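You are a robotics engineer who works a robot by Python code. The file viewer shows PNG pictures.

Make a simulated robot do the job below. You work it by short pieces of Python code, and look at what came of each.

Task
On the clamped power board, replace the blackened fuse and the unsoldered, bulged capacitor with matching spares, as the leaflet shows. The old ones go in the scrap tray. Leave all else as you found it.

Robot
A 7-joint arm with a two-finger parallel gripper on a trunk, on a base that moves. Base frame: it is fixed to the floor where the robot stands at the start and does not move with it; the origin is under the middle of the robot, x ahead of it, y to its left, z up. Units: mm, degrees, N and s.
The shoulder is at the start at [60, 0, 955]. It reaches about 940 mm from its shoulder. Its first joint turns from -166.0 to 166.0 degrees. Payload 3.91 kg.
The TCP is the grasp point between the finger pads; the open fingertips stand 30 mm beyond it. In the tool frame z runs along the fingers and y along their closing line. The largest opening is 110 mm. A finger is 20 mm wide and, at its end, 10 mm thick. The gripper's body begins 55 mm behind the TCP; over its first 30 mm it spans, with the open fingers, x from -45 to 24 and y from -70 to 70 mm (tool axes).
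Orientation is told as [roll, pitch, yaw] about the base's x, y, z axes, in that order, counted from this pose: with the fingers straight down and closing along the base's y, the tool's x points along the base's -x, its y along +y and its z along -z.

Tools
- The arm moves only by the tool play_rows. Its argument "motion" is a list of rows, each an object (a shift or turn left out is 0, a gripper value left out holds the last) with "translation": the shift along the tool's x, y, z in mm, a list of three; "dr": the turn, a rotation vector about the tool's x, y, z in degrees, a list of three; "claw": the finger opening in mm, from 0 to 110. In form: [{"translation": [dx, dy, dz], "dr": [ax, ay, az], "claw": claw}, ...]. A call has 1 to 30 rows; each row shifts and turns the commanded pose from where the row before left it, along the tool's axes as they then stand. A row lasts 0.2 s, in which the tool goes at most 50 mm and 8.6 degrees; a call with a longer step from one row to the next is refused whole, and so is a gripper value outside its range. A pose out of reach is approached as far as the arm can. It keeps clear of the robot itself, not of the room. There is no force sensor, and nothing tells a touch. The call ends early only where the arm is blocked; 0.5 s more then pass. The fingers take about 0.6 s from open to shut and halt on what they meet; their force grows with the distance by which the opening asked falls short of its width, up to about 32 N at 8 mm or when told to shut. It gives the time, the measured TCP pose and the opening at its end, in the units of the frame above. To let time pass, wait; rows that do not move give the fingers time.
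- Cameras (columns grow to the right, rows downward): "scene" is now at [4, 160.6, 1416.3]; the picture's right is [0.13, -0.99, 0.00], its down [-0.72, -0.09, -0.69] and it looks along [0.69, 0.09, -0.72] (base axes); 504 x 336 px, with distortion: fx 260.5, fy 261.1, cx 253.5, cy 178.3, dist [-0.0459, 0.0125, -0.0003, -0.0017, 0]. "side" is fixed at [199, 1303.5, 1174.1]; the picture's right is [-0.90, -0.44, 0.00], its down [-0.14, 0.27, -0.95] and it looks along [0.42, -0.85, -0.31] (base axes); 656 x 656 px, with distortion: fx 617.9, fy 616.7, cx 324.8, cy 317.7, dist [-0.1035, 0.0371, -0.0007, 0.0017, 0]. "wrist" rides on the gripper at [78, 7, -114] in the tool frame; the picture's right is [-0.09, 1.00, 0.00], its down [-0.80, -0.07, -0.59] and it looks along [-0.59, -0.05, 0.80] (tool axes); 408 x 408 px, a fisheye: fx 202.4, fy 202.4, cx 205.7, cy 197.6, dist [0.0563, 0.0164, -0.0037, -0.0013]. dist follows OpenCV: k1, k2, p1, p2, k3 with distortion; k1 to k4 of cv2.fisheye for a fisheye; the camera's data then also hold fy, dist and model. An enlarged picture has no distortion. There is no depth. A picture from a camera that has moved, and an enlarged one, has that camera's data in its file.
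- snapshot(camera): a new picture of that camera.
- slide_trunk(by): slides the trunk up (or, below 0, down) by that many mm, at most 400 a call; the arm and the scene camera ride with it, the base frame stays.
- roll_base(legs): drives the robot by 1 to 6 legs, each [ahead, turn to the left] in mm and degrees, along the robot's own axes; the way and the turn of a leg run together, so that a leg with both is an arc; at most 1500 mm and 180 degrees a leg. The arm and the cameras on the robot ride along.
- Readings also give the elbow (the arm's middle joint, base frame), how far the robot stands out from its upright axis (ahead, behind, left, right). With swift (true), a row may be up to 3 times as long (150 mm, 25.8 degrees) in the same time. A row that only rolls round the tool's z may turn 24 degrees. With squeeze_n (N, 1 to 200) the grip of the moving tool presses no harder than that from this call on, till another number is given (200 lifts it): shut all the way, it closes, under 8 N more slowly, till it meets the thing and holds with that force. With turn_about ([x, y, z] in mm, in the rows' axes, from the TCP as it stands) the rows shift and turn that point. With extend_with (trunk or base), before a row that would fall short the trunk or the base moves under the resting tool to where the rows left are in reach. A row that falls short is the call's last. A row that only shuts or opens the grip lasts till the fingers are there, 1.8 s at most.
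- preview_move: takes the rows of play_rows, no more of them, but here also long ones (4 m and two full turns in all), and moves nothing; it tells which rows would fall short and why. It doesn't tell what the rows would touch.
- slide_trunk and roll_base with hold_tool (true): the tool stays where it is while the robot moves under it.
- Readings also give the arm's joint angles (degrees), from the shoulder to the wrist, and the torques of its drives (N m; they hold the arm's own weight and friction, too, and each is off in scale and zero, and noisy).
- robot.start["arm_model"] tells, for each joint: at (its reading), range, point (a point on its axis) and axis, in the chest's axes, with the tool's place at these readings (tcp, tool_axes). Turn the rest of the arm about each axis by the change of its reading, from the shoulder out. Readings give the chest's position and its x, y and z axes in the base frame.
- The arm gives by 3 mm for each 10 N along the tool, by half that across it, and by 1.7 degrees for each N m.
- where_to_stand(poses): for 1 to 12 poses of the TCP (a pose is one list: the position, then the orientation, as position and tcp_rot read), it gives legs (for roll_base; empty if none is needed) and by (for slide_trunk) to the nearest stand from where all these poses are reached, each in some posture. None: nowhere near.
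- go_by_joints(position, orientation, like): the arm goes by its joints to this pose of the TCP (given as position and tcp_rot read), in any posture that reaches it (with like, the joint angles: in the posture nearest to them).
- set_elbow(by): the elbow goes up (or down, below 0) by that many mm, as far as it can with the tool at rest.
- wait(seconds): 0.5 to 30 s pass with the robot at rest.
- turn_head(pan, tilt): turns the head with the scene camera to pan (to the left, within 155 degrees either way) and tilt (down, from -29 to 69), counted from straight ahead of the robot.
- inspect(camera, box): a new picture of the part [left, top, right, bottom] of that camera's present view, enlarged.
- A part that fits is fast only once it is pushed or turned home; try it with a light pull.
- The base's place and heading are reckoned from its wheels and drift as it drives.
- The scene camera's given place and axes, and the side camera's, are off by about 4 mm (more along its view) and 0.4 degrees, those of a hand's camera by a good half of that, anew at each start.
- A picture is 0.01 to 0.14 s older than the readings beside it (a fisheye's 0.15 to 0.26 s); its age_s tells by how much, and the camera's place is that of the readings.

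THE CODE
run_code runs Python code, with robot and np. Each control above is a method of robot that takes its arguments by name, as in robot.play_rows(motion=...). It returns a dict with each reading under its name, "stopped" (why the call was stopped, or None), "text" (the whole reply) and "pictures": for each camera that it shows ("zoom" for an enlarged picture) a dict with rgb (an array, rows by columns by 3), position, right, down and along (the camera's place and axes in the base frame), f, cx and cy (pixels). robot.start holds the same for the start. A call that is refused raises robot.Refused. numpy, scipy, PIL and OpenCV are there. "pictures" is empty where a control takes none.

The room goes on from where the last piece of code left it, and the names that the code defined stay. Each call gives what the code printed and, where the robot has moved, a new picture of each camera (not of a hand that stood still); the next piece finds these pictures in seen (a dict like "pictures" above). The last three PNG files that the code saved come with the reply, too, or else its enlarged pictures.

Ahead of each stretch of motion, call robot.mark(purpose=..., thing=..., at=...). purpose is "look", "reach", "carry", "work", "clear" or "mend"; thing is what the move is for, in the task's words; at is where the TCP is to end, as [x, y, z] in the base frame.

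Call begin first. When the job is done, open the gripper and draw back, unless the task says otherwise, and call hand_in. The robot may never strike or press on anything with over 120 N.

Request:
begin()

```text
The code runs in /workdir/runs/start0.
time: 0.0
position: [411.5, -26.2, 1006.0]
tcp_rot: [0.0, 0.0, 0.0]
width: 110.0
joint angles: [-0.4, -2.2, -4.6, 119.2, -0.2, 63.0, -4.1]
joint torques: [1.14, -9.61, -0.42, -6.2, 0.01, 0.03, -0.05]
elbow: [82.7, -3.2, 1336.8]
trunk travel left (down, up): [-400.0, 210.0]
robot x, y, heading: [1.3, -0.3, -0.2]
stands out: [456.0, 250.0, 258.0, 258.0]
chest position: [-0.6, 1.0, 954.8]
chest axes: [[1.0, 0.0, 0.0], [0.0, 1.0, -0.0001], [0.0, 0.0001, 1.0]]
head pan, tilt: [7.4, 46.3]
at 0 s; pictures: scene, wrist, side
```

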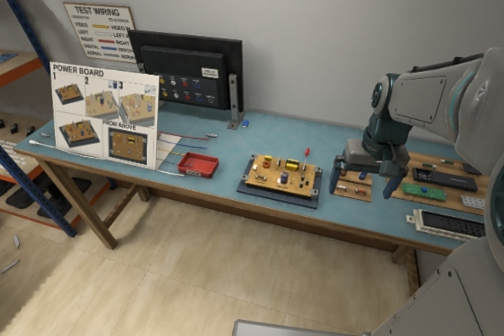

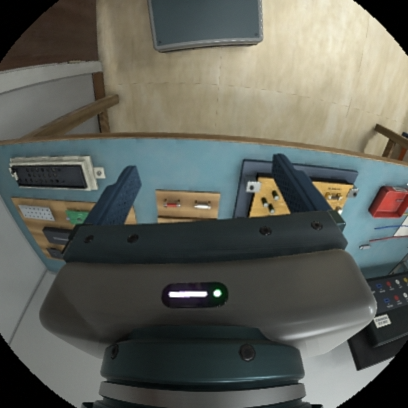

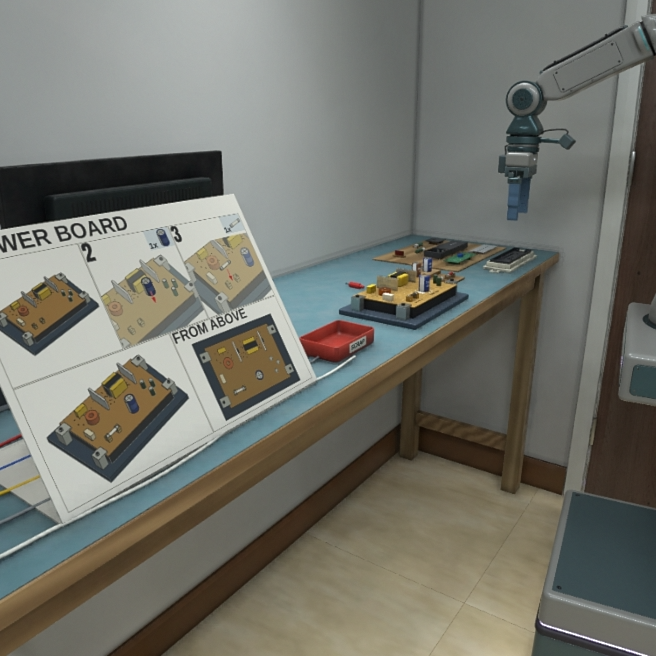

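```python
from PIL import Image
import cv2, json
print({k:(v if k not in('pictures','text') else None) for k,v in robot.start.items()})
def save(p,name):
    Image.fromarray(p['rgb']).save(name)
def ins(cam,box,name=None):
    r=robot.inspect(camera=cam,box=box)
    p=r['pictures']['zoom']
    if name: save(p,name)
    return p
a=ins('side',[0,190,330,520],'a.png')
b=ins('scene',[40,55,170,175],'b.png')
c=ins('scene',[230,135,330,215],'c.png')
print({k:(v if k!='rgb' else v.shape) for k,v in a.items()})
print({k:(v if k!='rgb' else v.shape) for k,v in robot.start['pictures']['wrist'].items()})
```

```text
{'stopped': None, 'text': None, 'time': 0.0, 'position': [411.5, -26.2, 1006.0], 'tcp_rot': [0.0, 0.0, 0.0], 'width': 110.0, 'joint angles': [-0.4, -2.2, -4.6, 119.2, -0.2, 63.0, -4.1], 'joint torques': [1.14, -9.61, -0.42, -6.2, 0.01, 0.03, -0.05], 'elbow': [82.7, -3.2, 1336.8], 'trunk travel left (down, up)': [-400.0, 210.0], 'robot x, y, heading': [1.3, -0.3, -0.2], 'stands out': [456.0, 250.0, 258.0, 258.0], 'chest position': [-0.6, 1.0, 954.8], 'chest axes': [[1.0, 0.0, 0.0], [0.0, 1.0, -0.0001], [0.0, 0.0001, 1.0]], 'head pan, tilt': [7.4, 46.3], 'pictures': None, 'arm_model': {'at': [-0.36, -2.24, -4.56, 119.24, -0.21, 63.0, -4.11], 'range': [[-164.0, 164.0], [-84.0, 118.0], [-147.0, 147.0], [2.0, 147.0], [-164.0, 164.0], [-115.0, 115.0], [-172.0, 172.0]], 'point': [[60.0, -0.1, -159.9], [60.0, -0.1, 0.1], [55.5, -0.1, 114.0], [82.8, -3.0, 381.2], [199.4, -11.5, 364.1], [410.9, -26.6, 256.0], [410.9, -26.6, 186.0]], 'axis': [[0.0, 0.0001, -1.0], [-0.0062, 1.0, 0.0001], [-0.0392, -0.0003, 0.9992], [0.0732, 0.9973, 0.0032], [0.8887, -0.0638, -0.454], [0.0715, 0.9974, -0.0001], [0.0, -0.0001, -1.0]], 'slides': [False, False, False, False, False, False, False], 'tcp':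 [410.9, -26.6, 51.0], 'tool_axes': [[-1.0, -0.0001, 0.0], [-0.0001, 1.0, -0.0001], [0.0, -0.0001, -1.0]]}}
{'position': array([ 199. , 1303.5, 1174.1]), 'right': array([-0.8957, -0.4446,  0.    ]), 'down': array([-0.1358,  0.2735, -0.9522]), 'along': array([ 0.4234, -0.8529, -0.3054]), 'f': 1179.8, 'cx': 646.0, 'cy': 252.5, 'age_s': 0.068, 'rgb': (656, 656, 3)}
{'position': array([ 333.4,  -19.9, 1119.7]), 'right': array([ 8.770e-02,  9.961e-01, -6.000e-04]), 'down': array([ 0.8013, -0.0701,  0.5942]), 'along': array([ 0.5919, -0.0526, -0.8043]), 'f': 202.4, 'cx': 205.7, 'cy': 197.6, 'fy': 202.4, 'dist': array([ 0.0563,  0.0164, -0.0037, -0.0013]), 'model': 'fisheye', 'age_s': 0.163, 'rgb': (408, 408, 3)}
at 0 s; pictures: a.png, b.png, c.png
```

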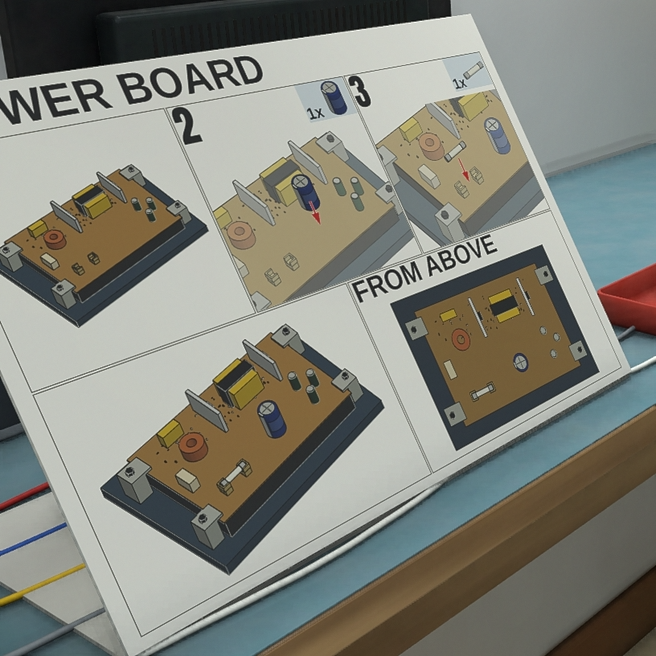

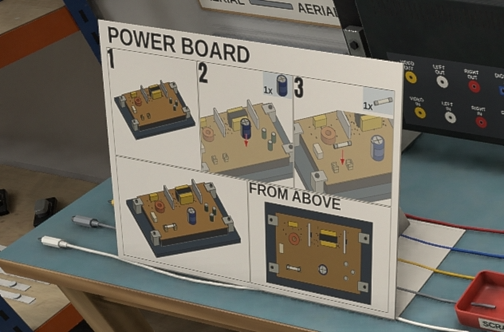

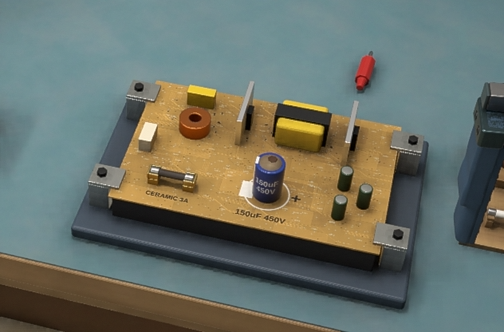

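```python
a=ins('side',[170,305,310,425],'a.png')
b=ins('side',[85,225,195,345],'b.png')
c=ins('side',[165,205,275,315],'c.png')
```

```text
at 0 s; pictures: a.png, b.png, c.png
```

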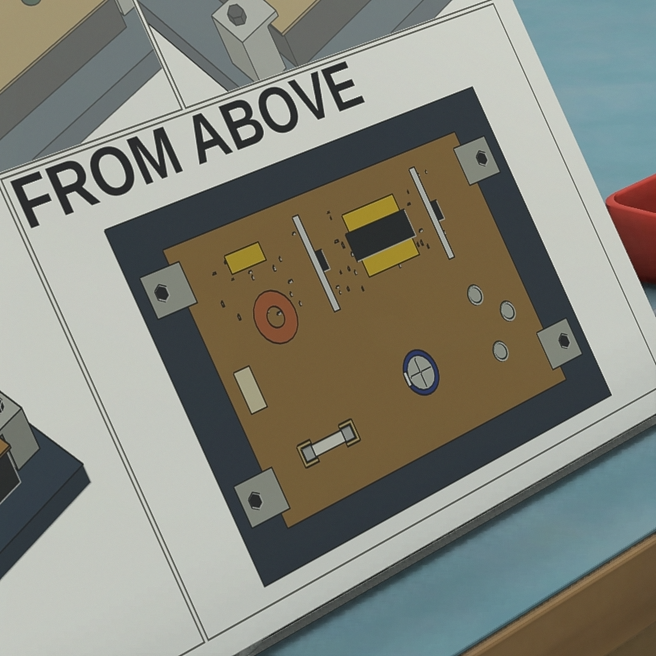

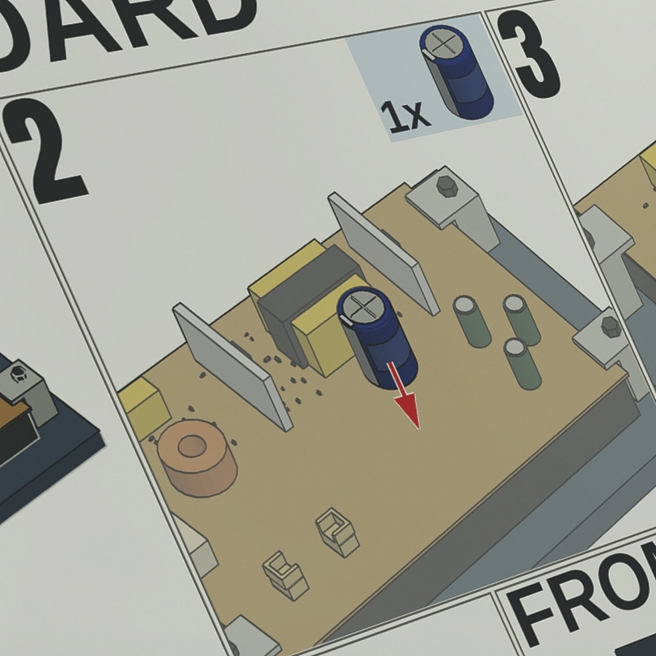

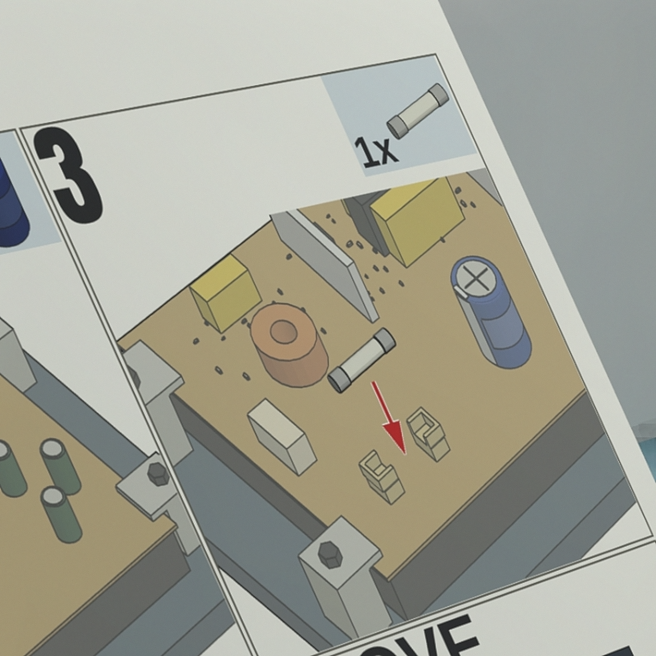

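```python
def up(p,name,s=2):
    im=Image.fromarray(p['rgb']); im=im.resize((im.width*s,im.height*s),Image.LANCZOS); im.save(name)
a=ins('scene',[245,150,310,195]); up(a,'a.png')
b=ins('scene',[325,155,395,205]); up(b,'b.png')
c=ins('wrist',[150,170,230,230]); up(c,'c.png')
```

```text
at 0 s; pictures: a.png, b.png, c.png
```

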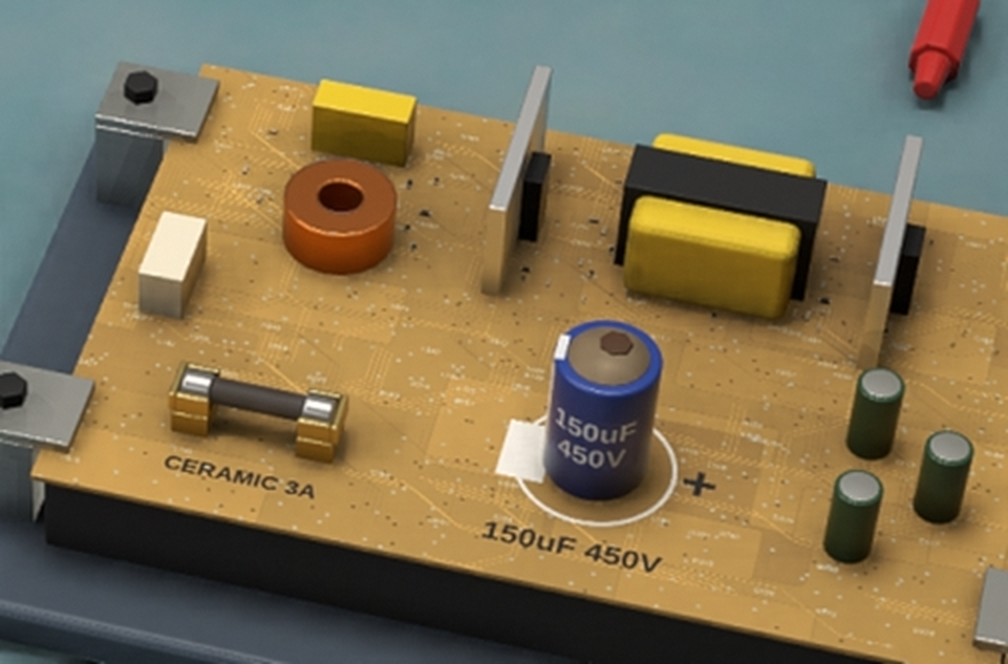

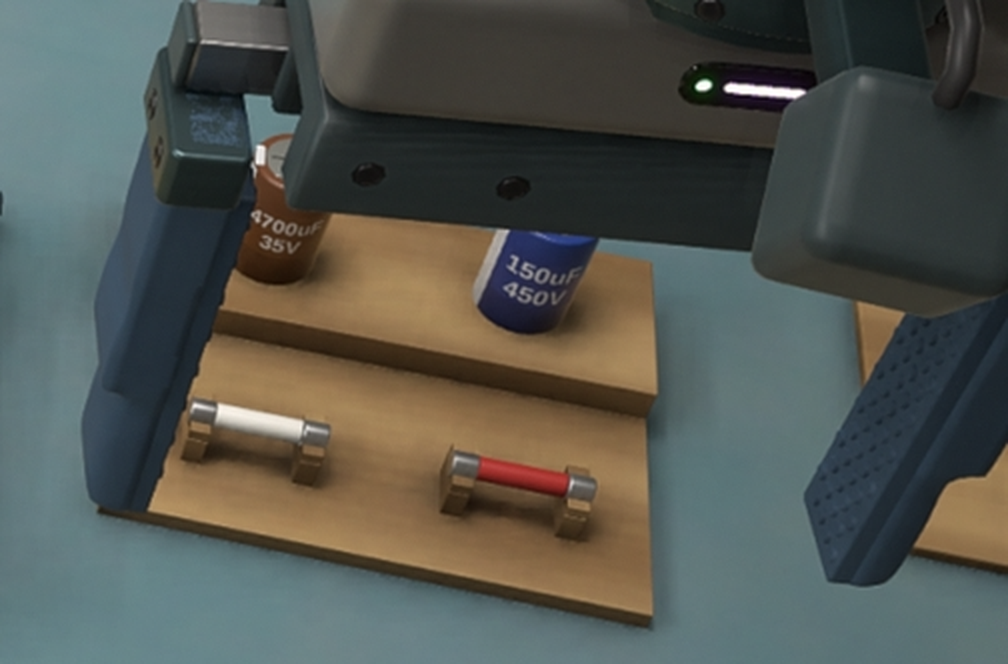

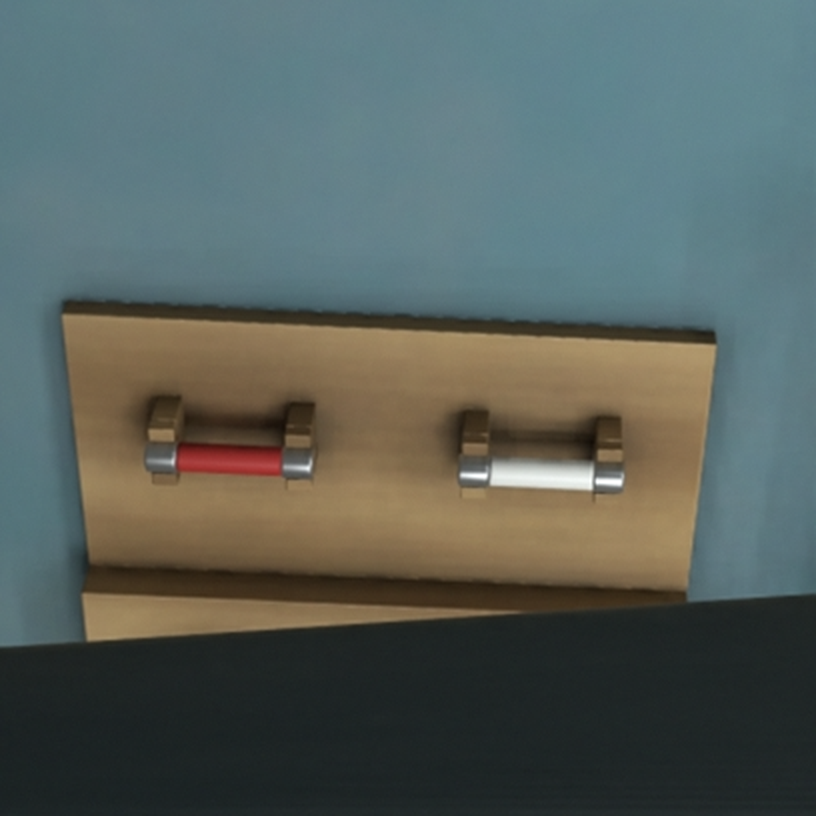

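```python
a=ins('side',[335,235,475,345]); up(a,'a.png')
b=ins('side',[375,230,465,310]); up(b,'b.png')
c=ins('wrist',[230,150,370,230]); up(c,'c.png')
```

```text
at 0 s; pictures: a.png, b.png, c.png
```

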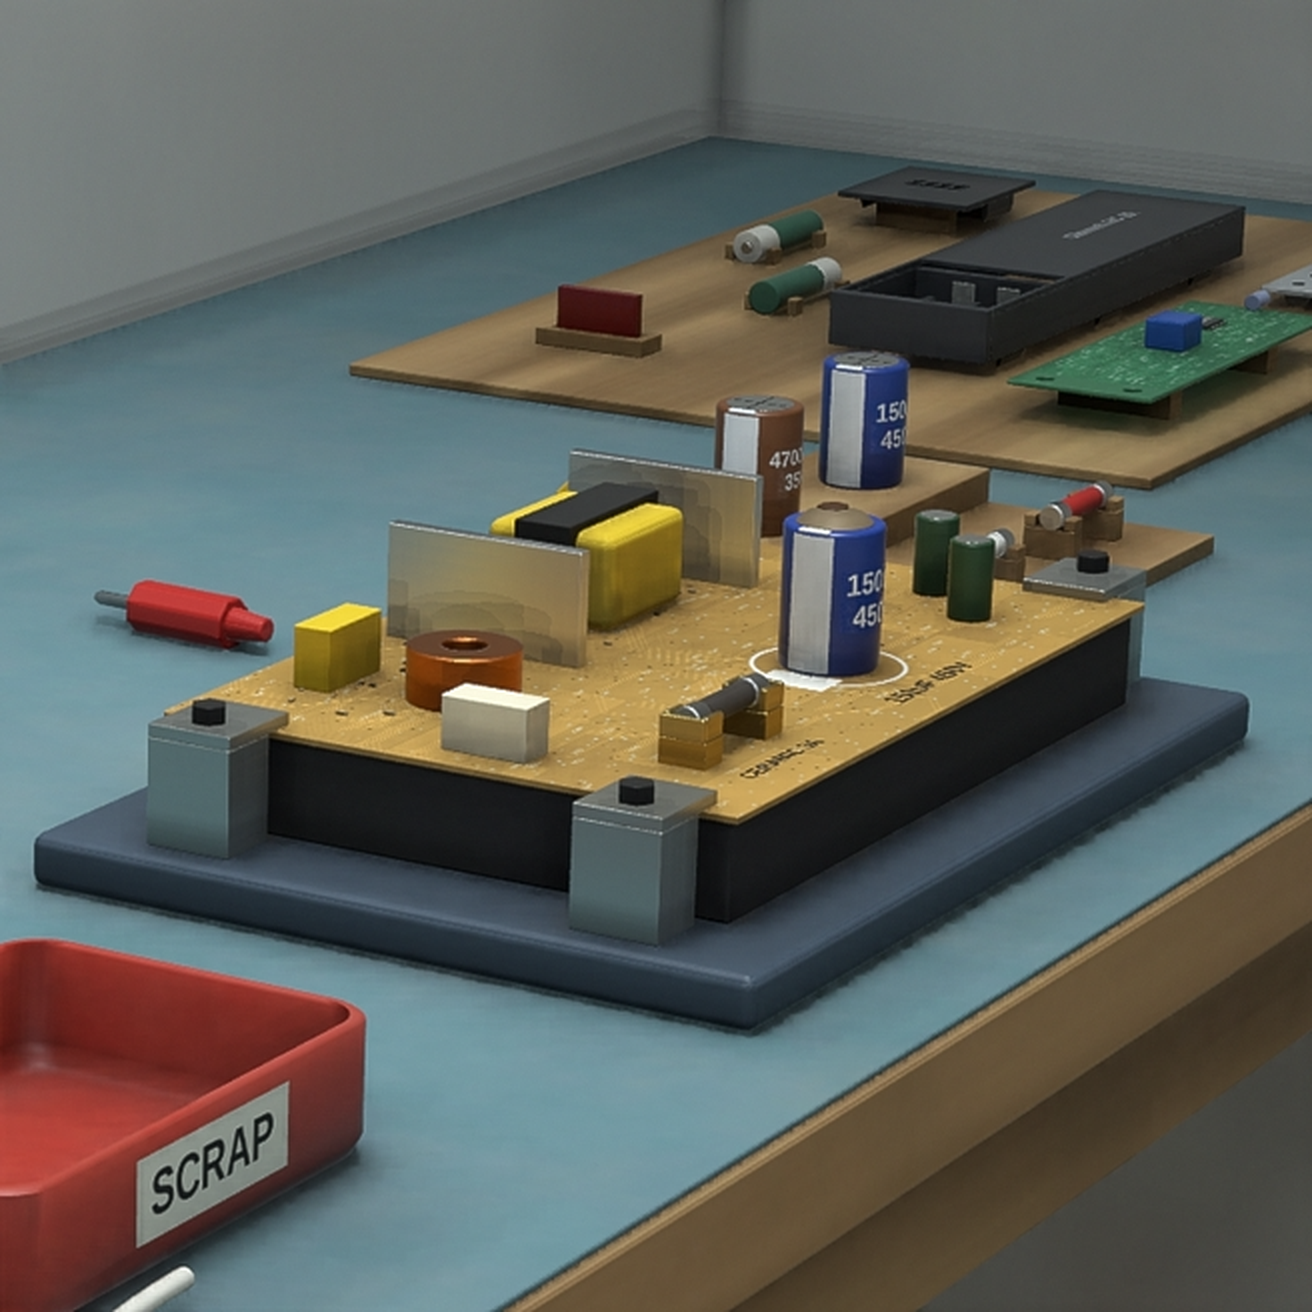

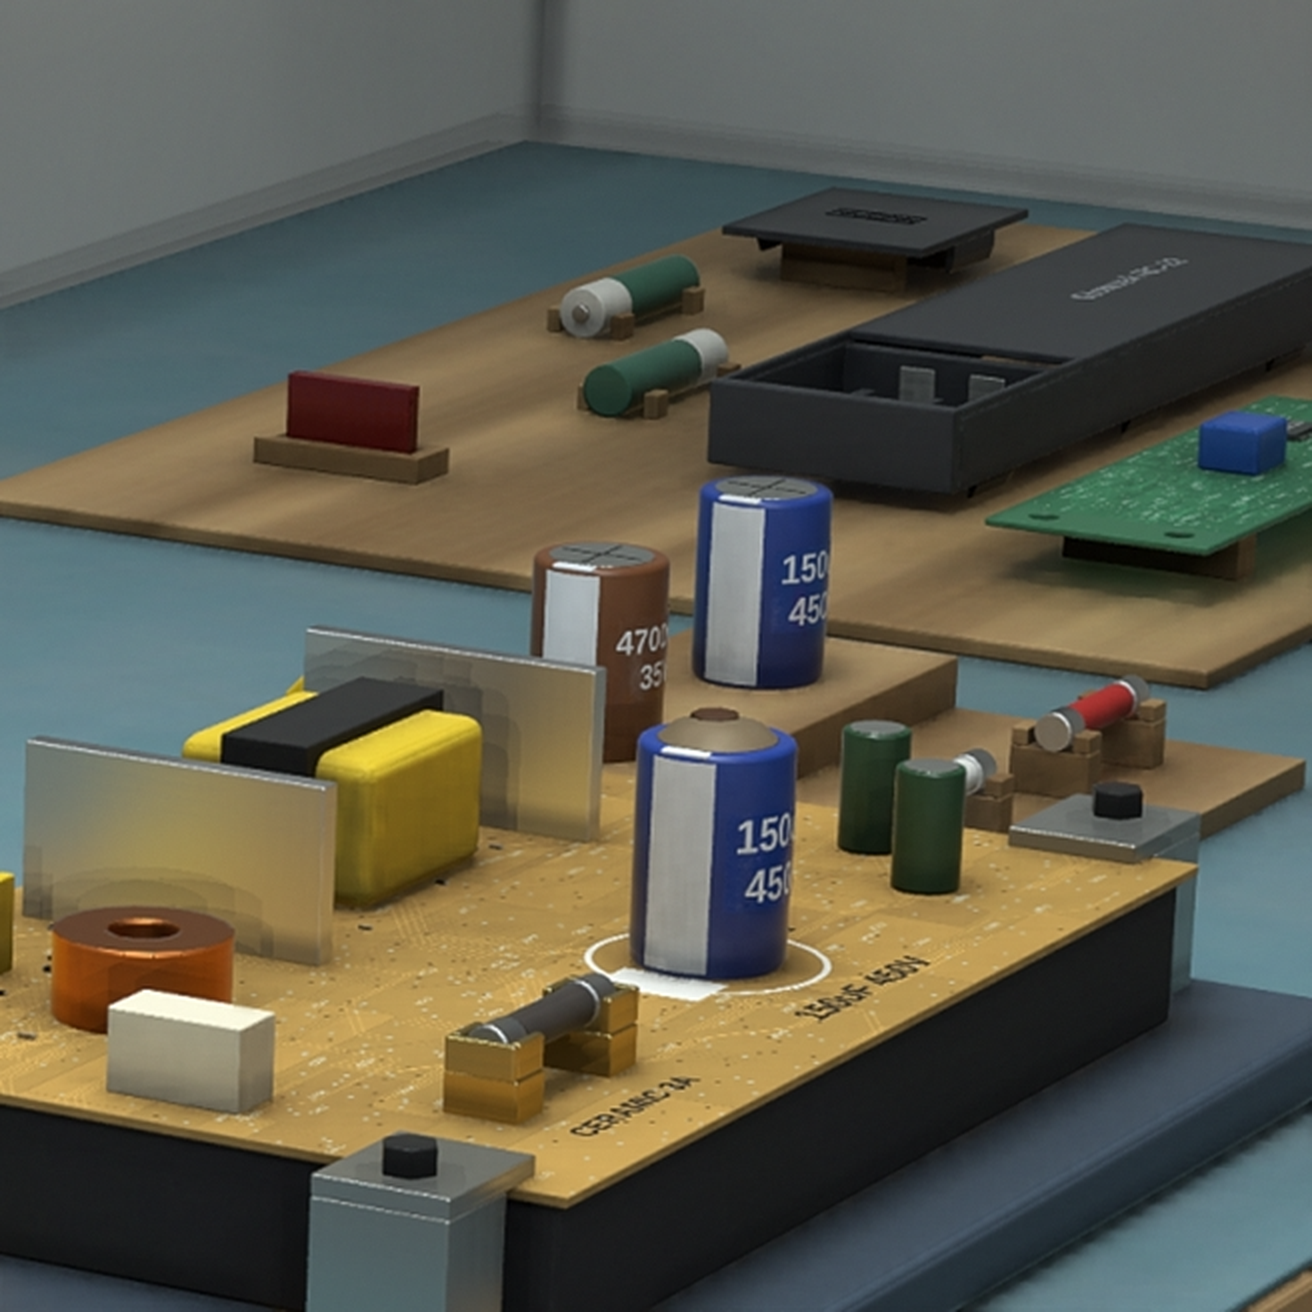

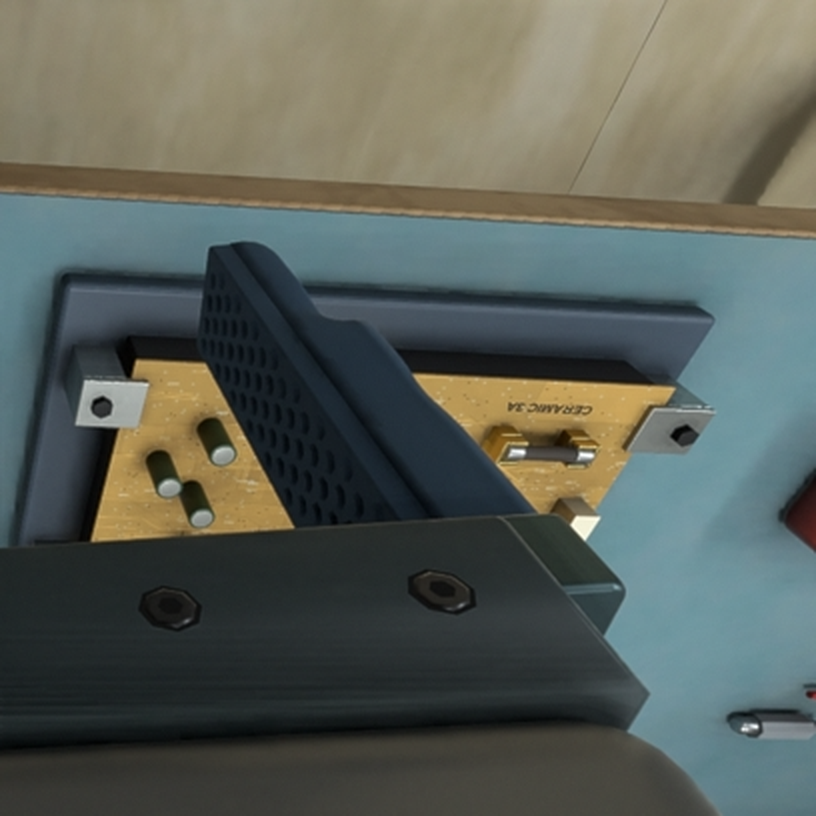

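```python
from PIL import ImageDraw
from scipy.spatial.transform import Rotation as Rot
from scipy.optimize import least_squares
np.set_printoptions(precision=2,suppress=True,linewidth=150)
Z={}
state={'pos':np.array(robot.start['position']),'rot':np.array(robot.start['tcp_rot'])}
def grab(name,cam,box):
    r=robot.inspect(camera=cam,box=box)
    p=r['pictures']['zoom']; p=dict(p); p['cam']=cam
    p['tcp']=np.array(r.get('position',state['pos'])); p['rot']=np.array(r.get('tcp_rot',state['rot']))
    Z[name]=p
    return p
def show(name,fn,s=2,crop=None,marks=None,grid=50,gamma=1.0):
    p=Z[name]; rgb=p['rgb']
    if gamma!=1: rgb=(255*(rgb/255.)**gamma).astype(np.uint8)
    im=Image.fromarray(rgb)
    x0,y0=0,0
    if crop: im=im.crop(crop); x0,y0=crop[:2]
    W,H=im.size
    im=im.resize((int(W*s),int(H*s)),Image.BICUBIC); d=ImageDraw.Draw(im)
    if grid:
        for u in range((x0//grid+1)*grid,x0+W,grid):
            X=(u-x0+.5)*s; d.line([X,0,X,8],fill=(255,255,0)); d.text((X+2,8),str(u),fill=(255,255,0))
        for v in range((y0//grid+1)*grid,y0+H,grid):
            Y=(v-y0+.5)*s; d.line([0,Y,8,Y],fill=(255,255,0)); d.text((10,Y-5),str(v),fill=(255,255,0))
    if marks is not None:
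        for m in marks:
            X=(m[0]-x0+.5)*s;Y=(m[1]-y0+.5)*s
            d.ellipse([X-1.2,Y-1.2,X+1.2,Y+1.2],fill=(0,255,0))
    im.save(fn)
r=robot.inspect(camera='scene',box=[240,148,324,204]); print(r.keys())
grab('sc_board','scene',[240,148,324,204]); show('sc_board','a.png',2.5)
grab('sc_sp','scene',[315,155,399,211]); show('sc_sp','b.png',2.5)
grab('sc_tray','scene',[160,138,244,194]); show('sc_tray','c.png',2.5)
for k in Z: print(k,{a:b for a,b in Z[k].items() if a!='rgb'})
```

```text
dict_keys(['stopped', 'text', '5.92 times; it has an f, cx and cy of its own', 'pictures'])
sc_board {'position': array([   4. ,  160.6, 1416.3]), 'right': array([ 0.13, -0.99,  0.  ]), 'down': array([-0.72, -0.09, -0.69]), 'along': array([ 0.69,  0.09, -0.72]), 'f': 1541.2, 'cx': 82.3, 'cy': 179.3, 'age_s': 0.082, 'cam': 'scene', 'tcp': array([ 411.5,  -26.2, 1006. ]), 'rot': array([0., 0., 0.])}
sc_sp {'position': array([   4. ,  160.6, 1416.3]), 'right': array([ 0.13, -0.99,  0.  ]), 'down': array([-0.72, -0.09, -0.69]), 'along': array([ 0.69,  0.09, -0.72]), 'f': 1521.1, 'cx': -360.6, 'cy': 137.6, 'age_s': 0.082, 'cam': 'scene', 'tcp': array([ 411.5,  -26.2, 1006. ]), 'rot': array([0., 0., 0.])}
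sc_tray {'position': array([   4. ,  160.6, 1416.3]), 'right': array([ 0.13, -0.99,  0.  ]), 'down': array([-0.72, -0.09, -0.69]), 'along': array([ 0.69,  0.09, -0.72]), 'f': 1538.7, 'cx': 557.6, 'cy': 238.6, 'age_s': 0.082, 'cam': 'scene', 'tcp': array([ 411.5,  -26.2, 1006. ]), 'rot': array([0., 0., 0.])}
at 0 s; pictures: a.png, b.png, c.png
```

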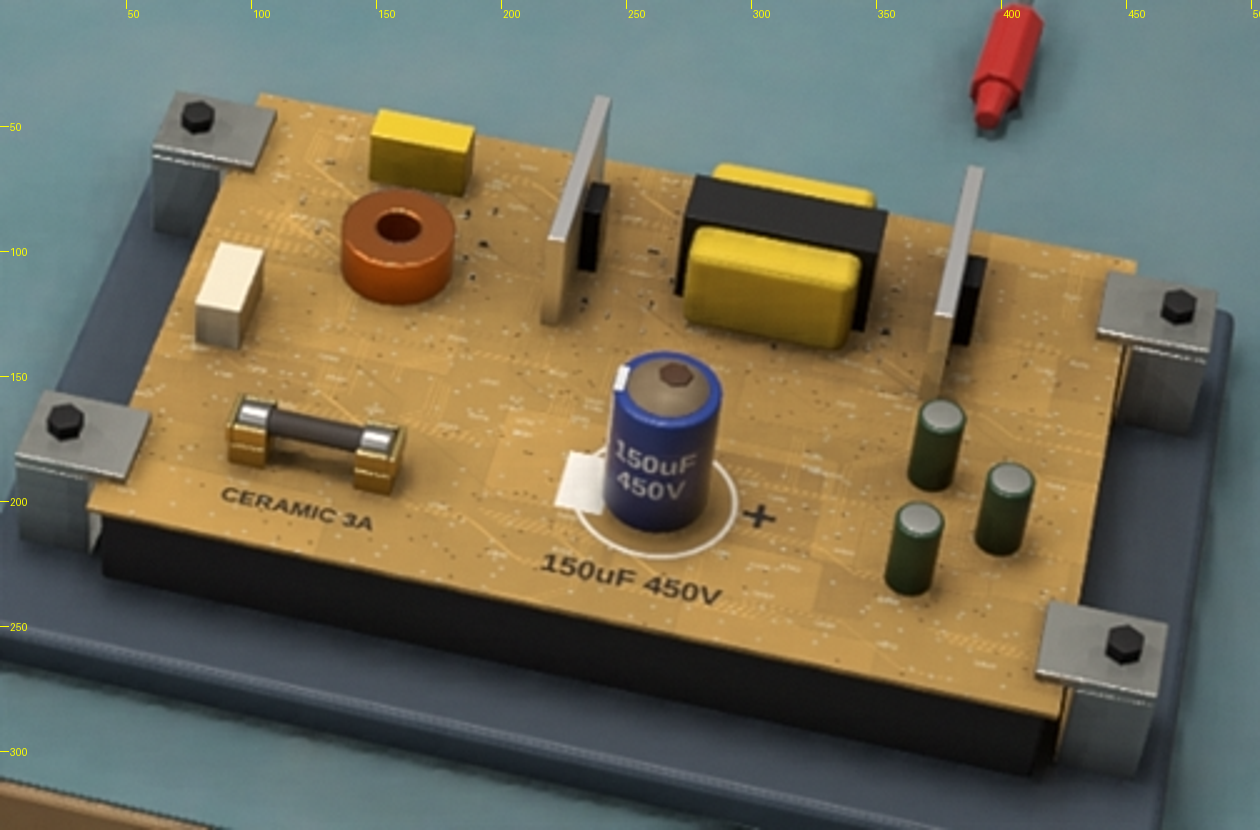

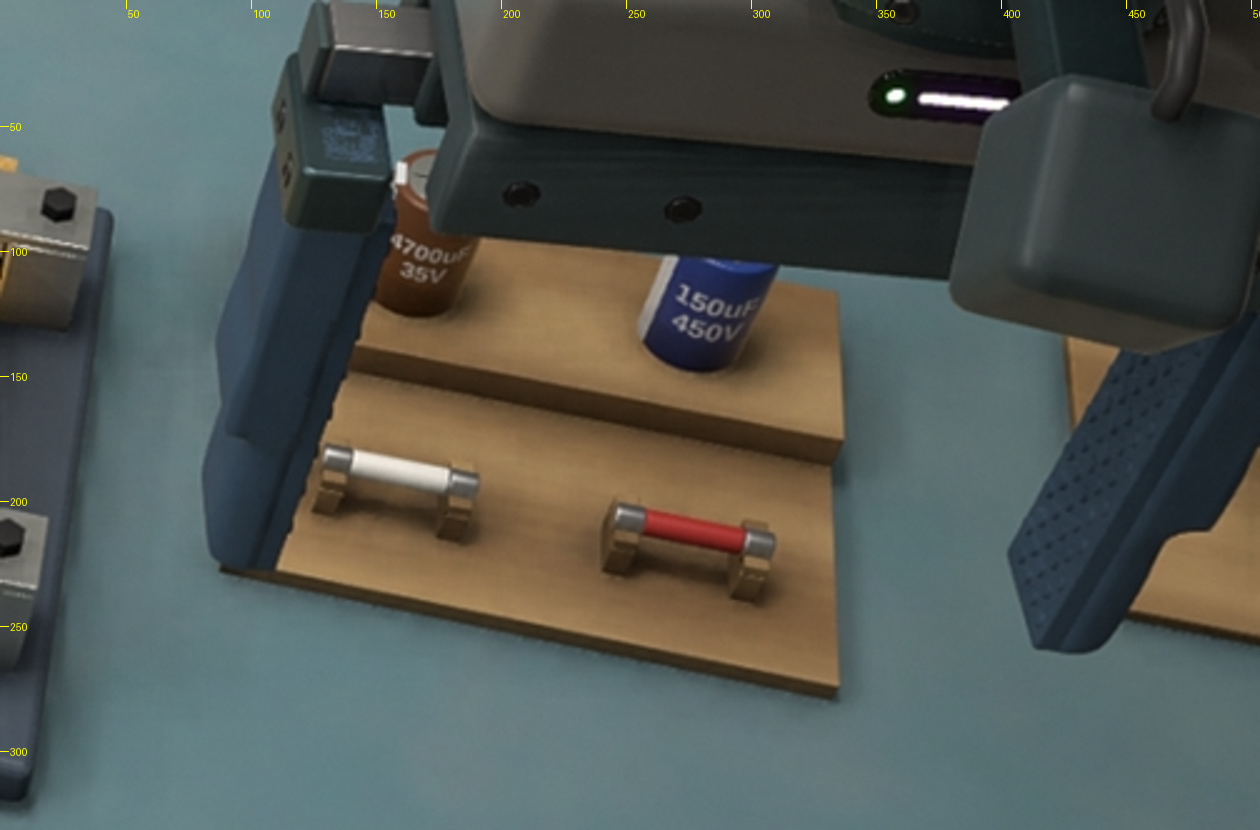

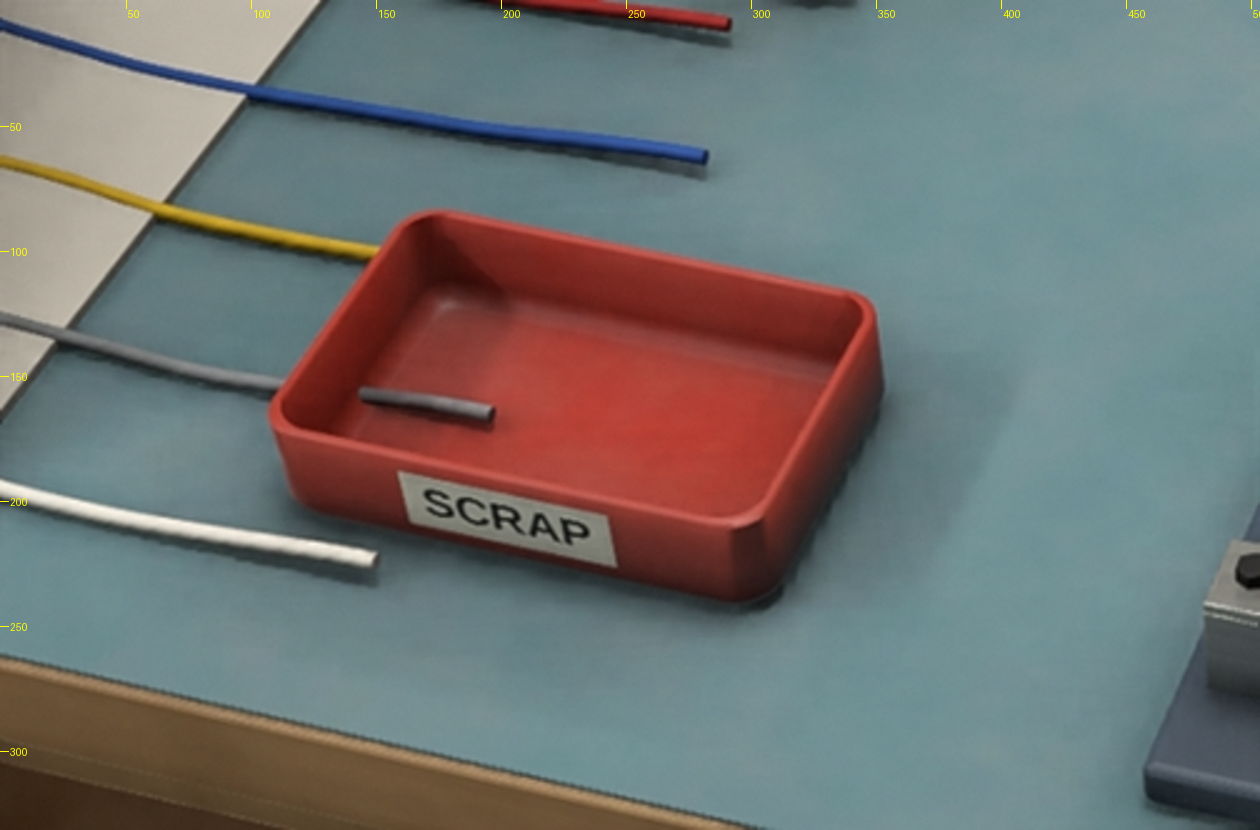

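```python
grab('sd_board','side',[350,235,460,345]); show('sd_board','a.png',2)
grab('sd_tray','side',[285,290,395,400]); show('sd_tray','b.png',2)
grab('sd_grip','side',[465,125,575,235]); show('sd_grip','c.png',2)
```

```text
at 0 s; pictures: a.png, b.png, c.png
```

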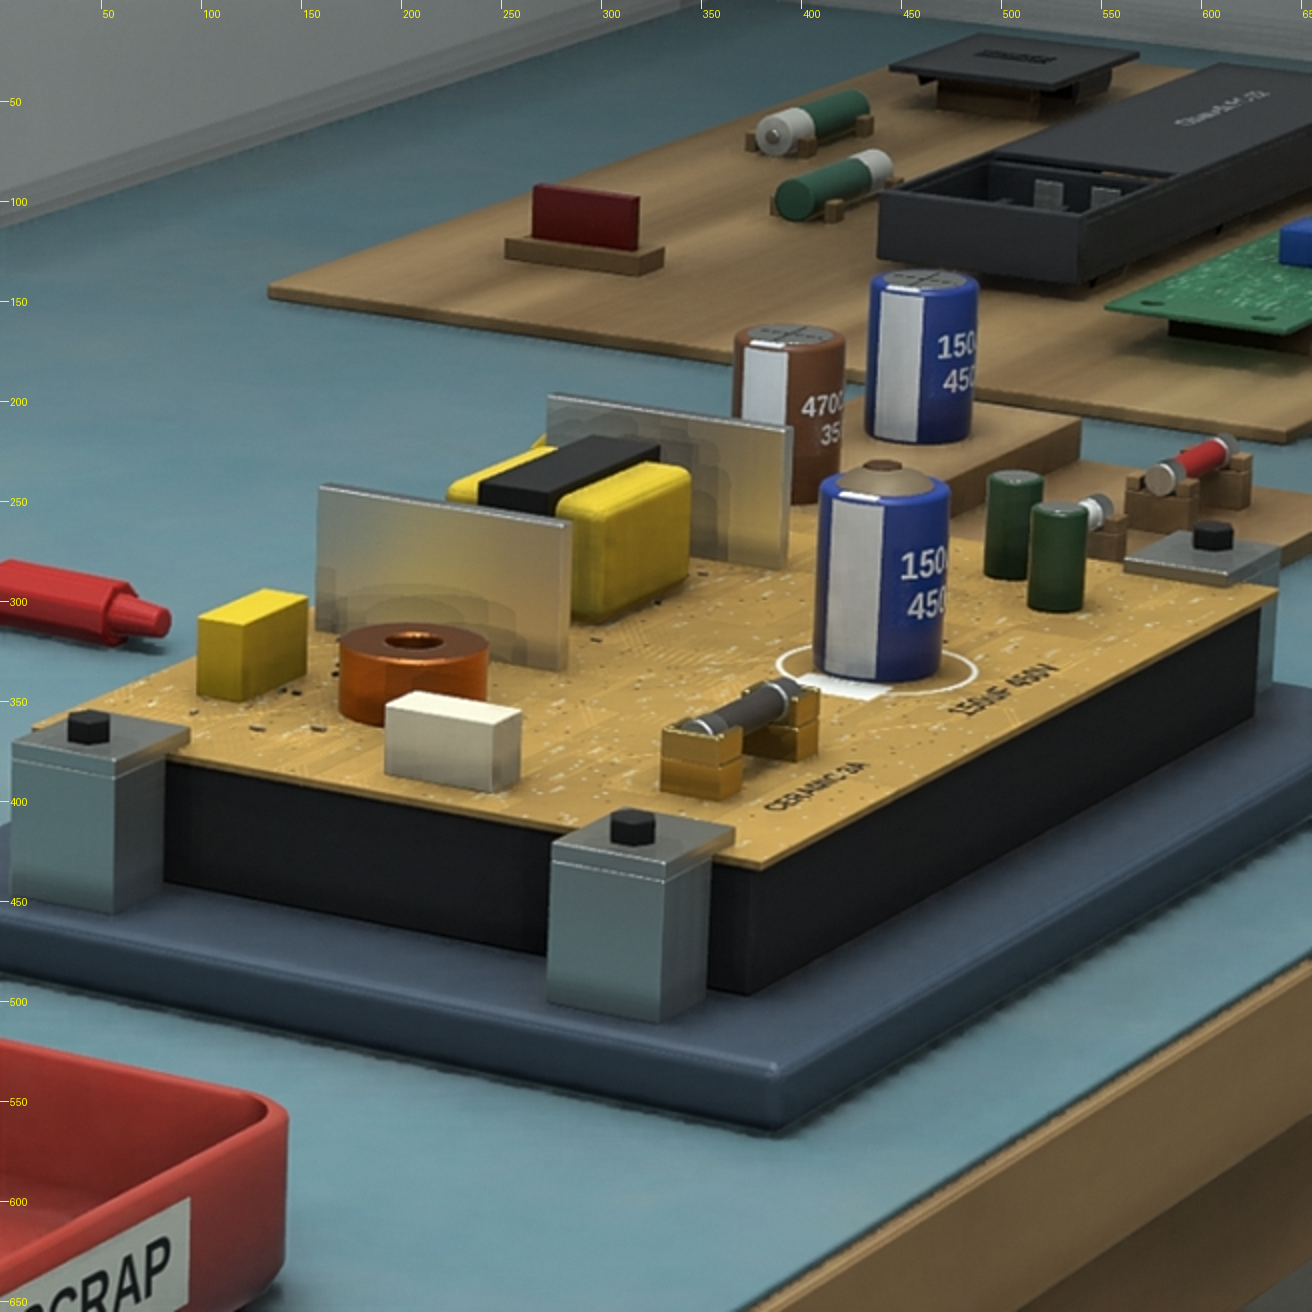

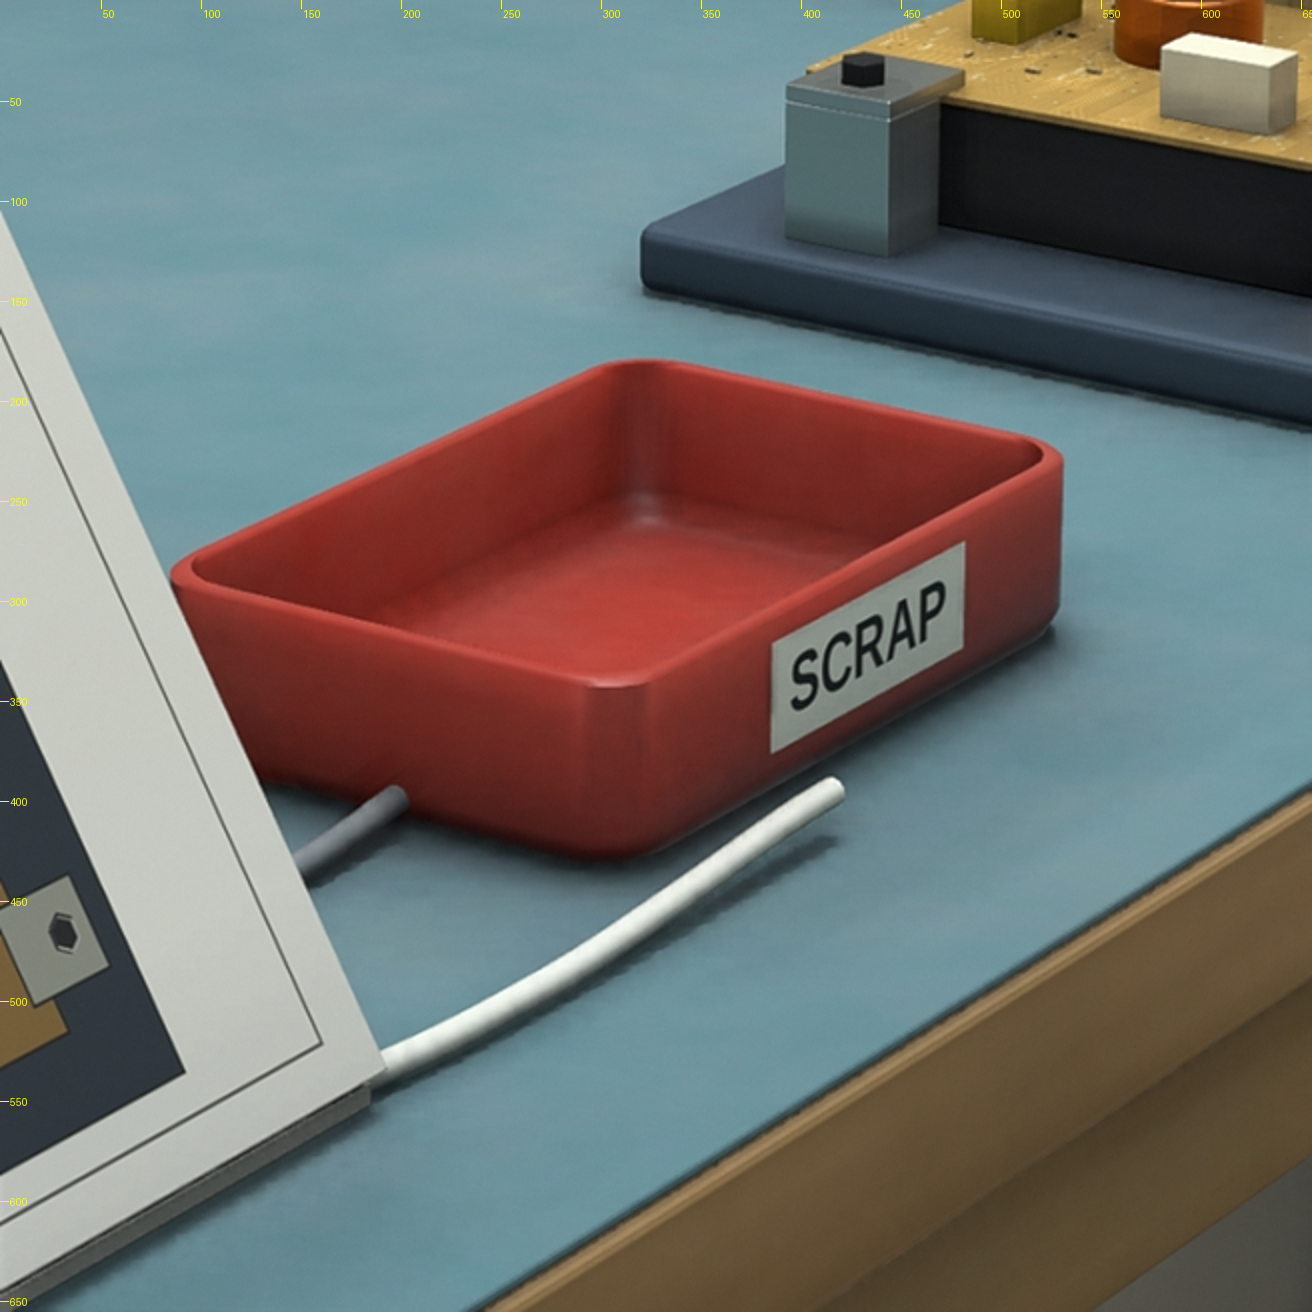

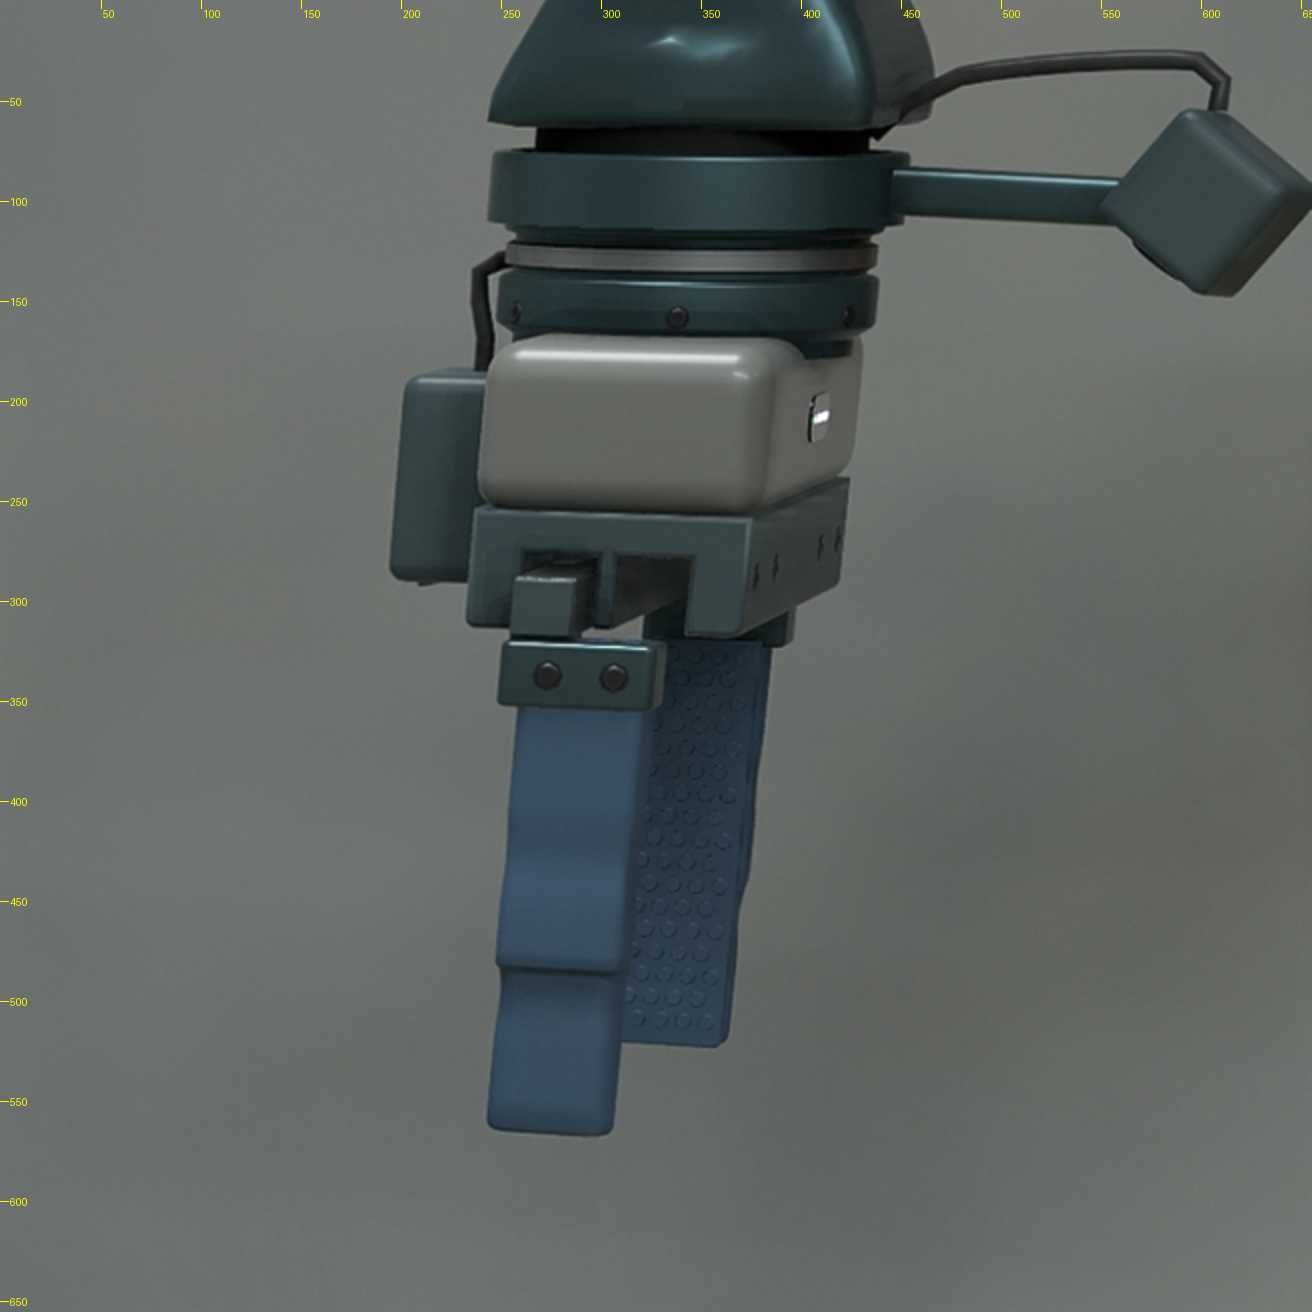

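```python
grab('w0_sp','wrist',[154,165,222,233]); show('w0_sp','a.png',2.5)
grab('w0_b1','wrist',[235,150,303,218]); show('w0_b1','b.png',2.5)
grab('w0_b2','wrist',[300,160,368,228]); show('w0_b2','c.png',2.5)
for k in Z:
    if k[0]=='w': print(k,{a:b for a,b in Z[k].items() if a!='rgb'})
```

```text
w0_sp {'position': array([ 333.4,  -19.9, 1119.7]), 'right': array([ 0.09,  1.  , -0.  ]), 'down': array([ 0.8 , -0.07,  0.59]), 'along': array([ 0.59, -0.05, -0.8 ]), 'f': 1184.1, 'cx': 311.1, 'cy': 195.2, 'age_s': 0.163, 'cam': 'wrist', 'tcp': array([ 411.5,  -26.2, 1006. ]), 'rot': array([0., 0., 0.])}
w0_b1 {'position': array([ 333.4,  -19.9, 1119.7]), 'right': array([ 0.09,  1.  , -0.  ]), 'down': array([ 0.8 , -0.07,  0.59]), 'along': array([ 0.59, -0.05, -0.8 ]), 'f': 1085.4, 'cx': -158.4, 'cy': 283.9, 'age_s': 0.163, 'cam': 'wrist', 'tcp': array([ 411.5,  -26.2, 1006. ]), 'rot': array([0., 0., 0.])}
w0_b2 {'position': array([ 333.4,  -19.9, 1119.7]), 'right': array([ 0.09,  1.  , -0.  ]), 'down': array([ 0.8 , -0.07,  0.59]), 'along': array([ 0.59, -0.05, -0.8 ]), 'f': 833.1, 'cx': -413.3, 'cy': 222.4, 'age_s': 0.163, 'cam': 'wrist', 'tcp': array([ 411.5,  -26.2, 1006. ]), 'rot': array([0., 0., 0.])}
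at 0 s; pictures: a.png, b.png, c.png
```

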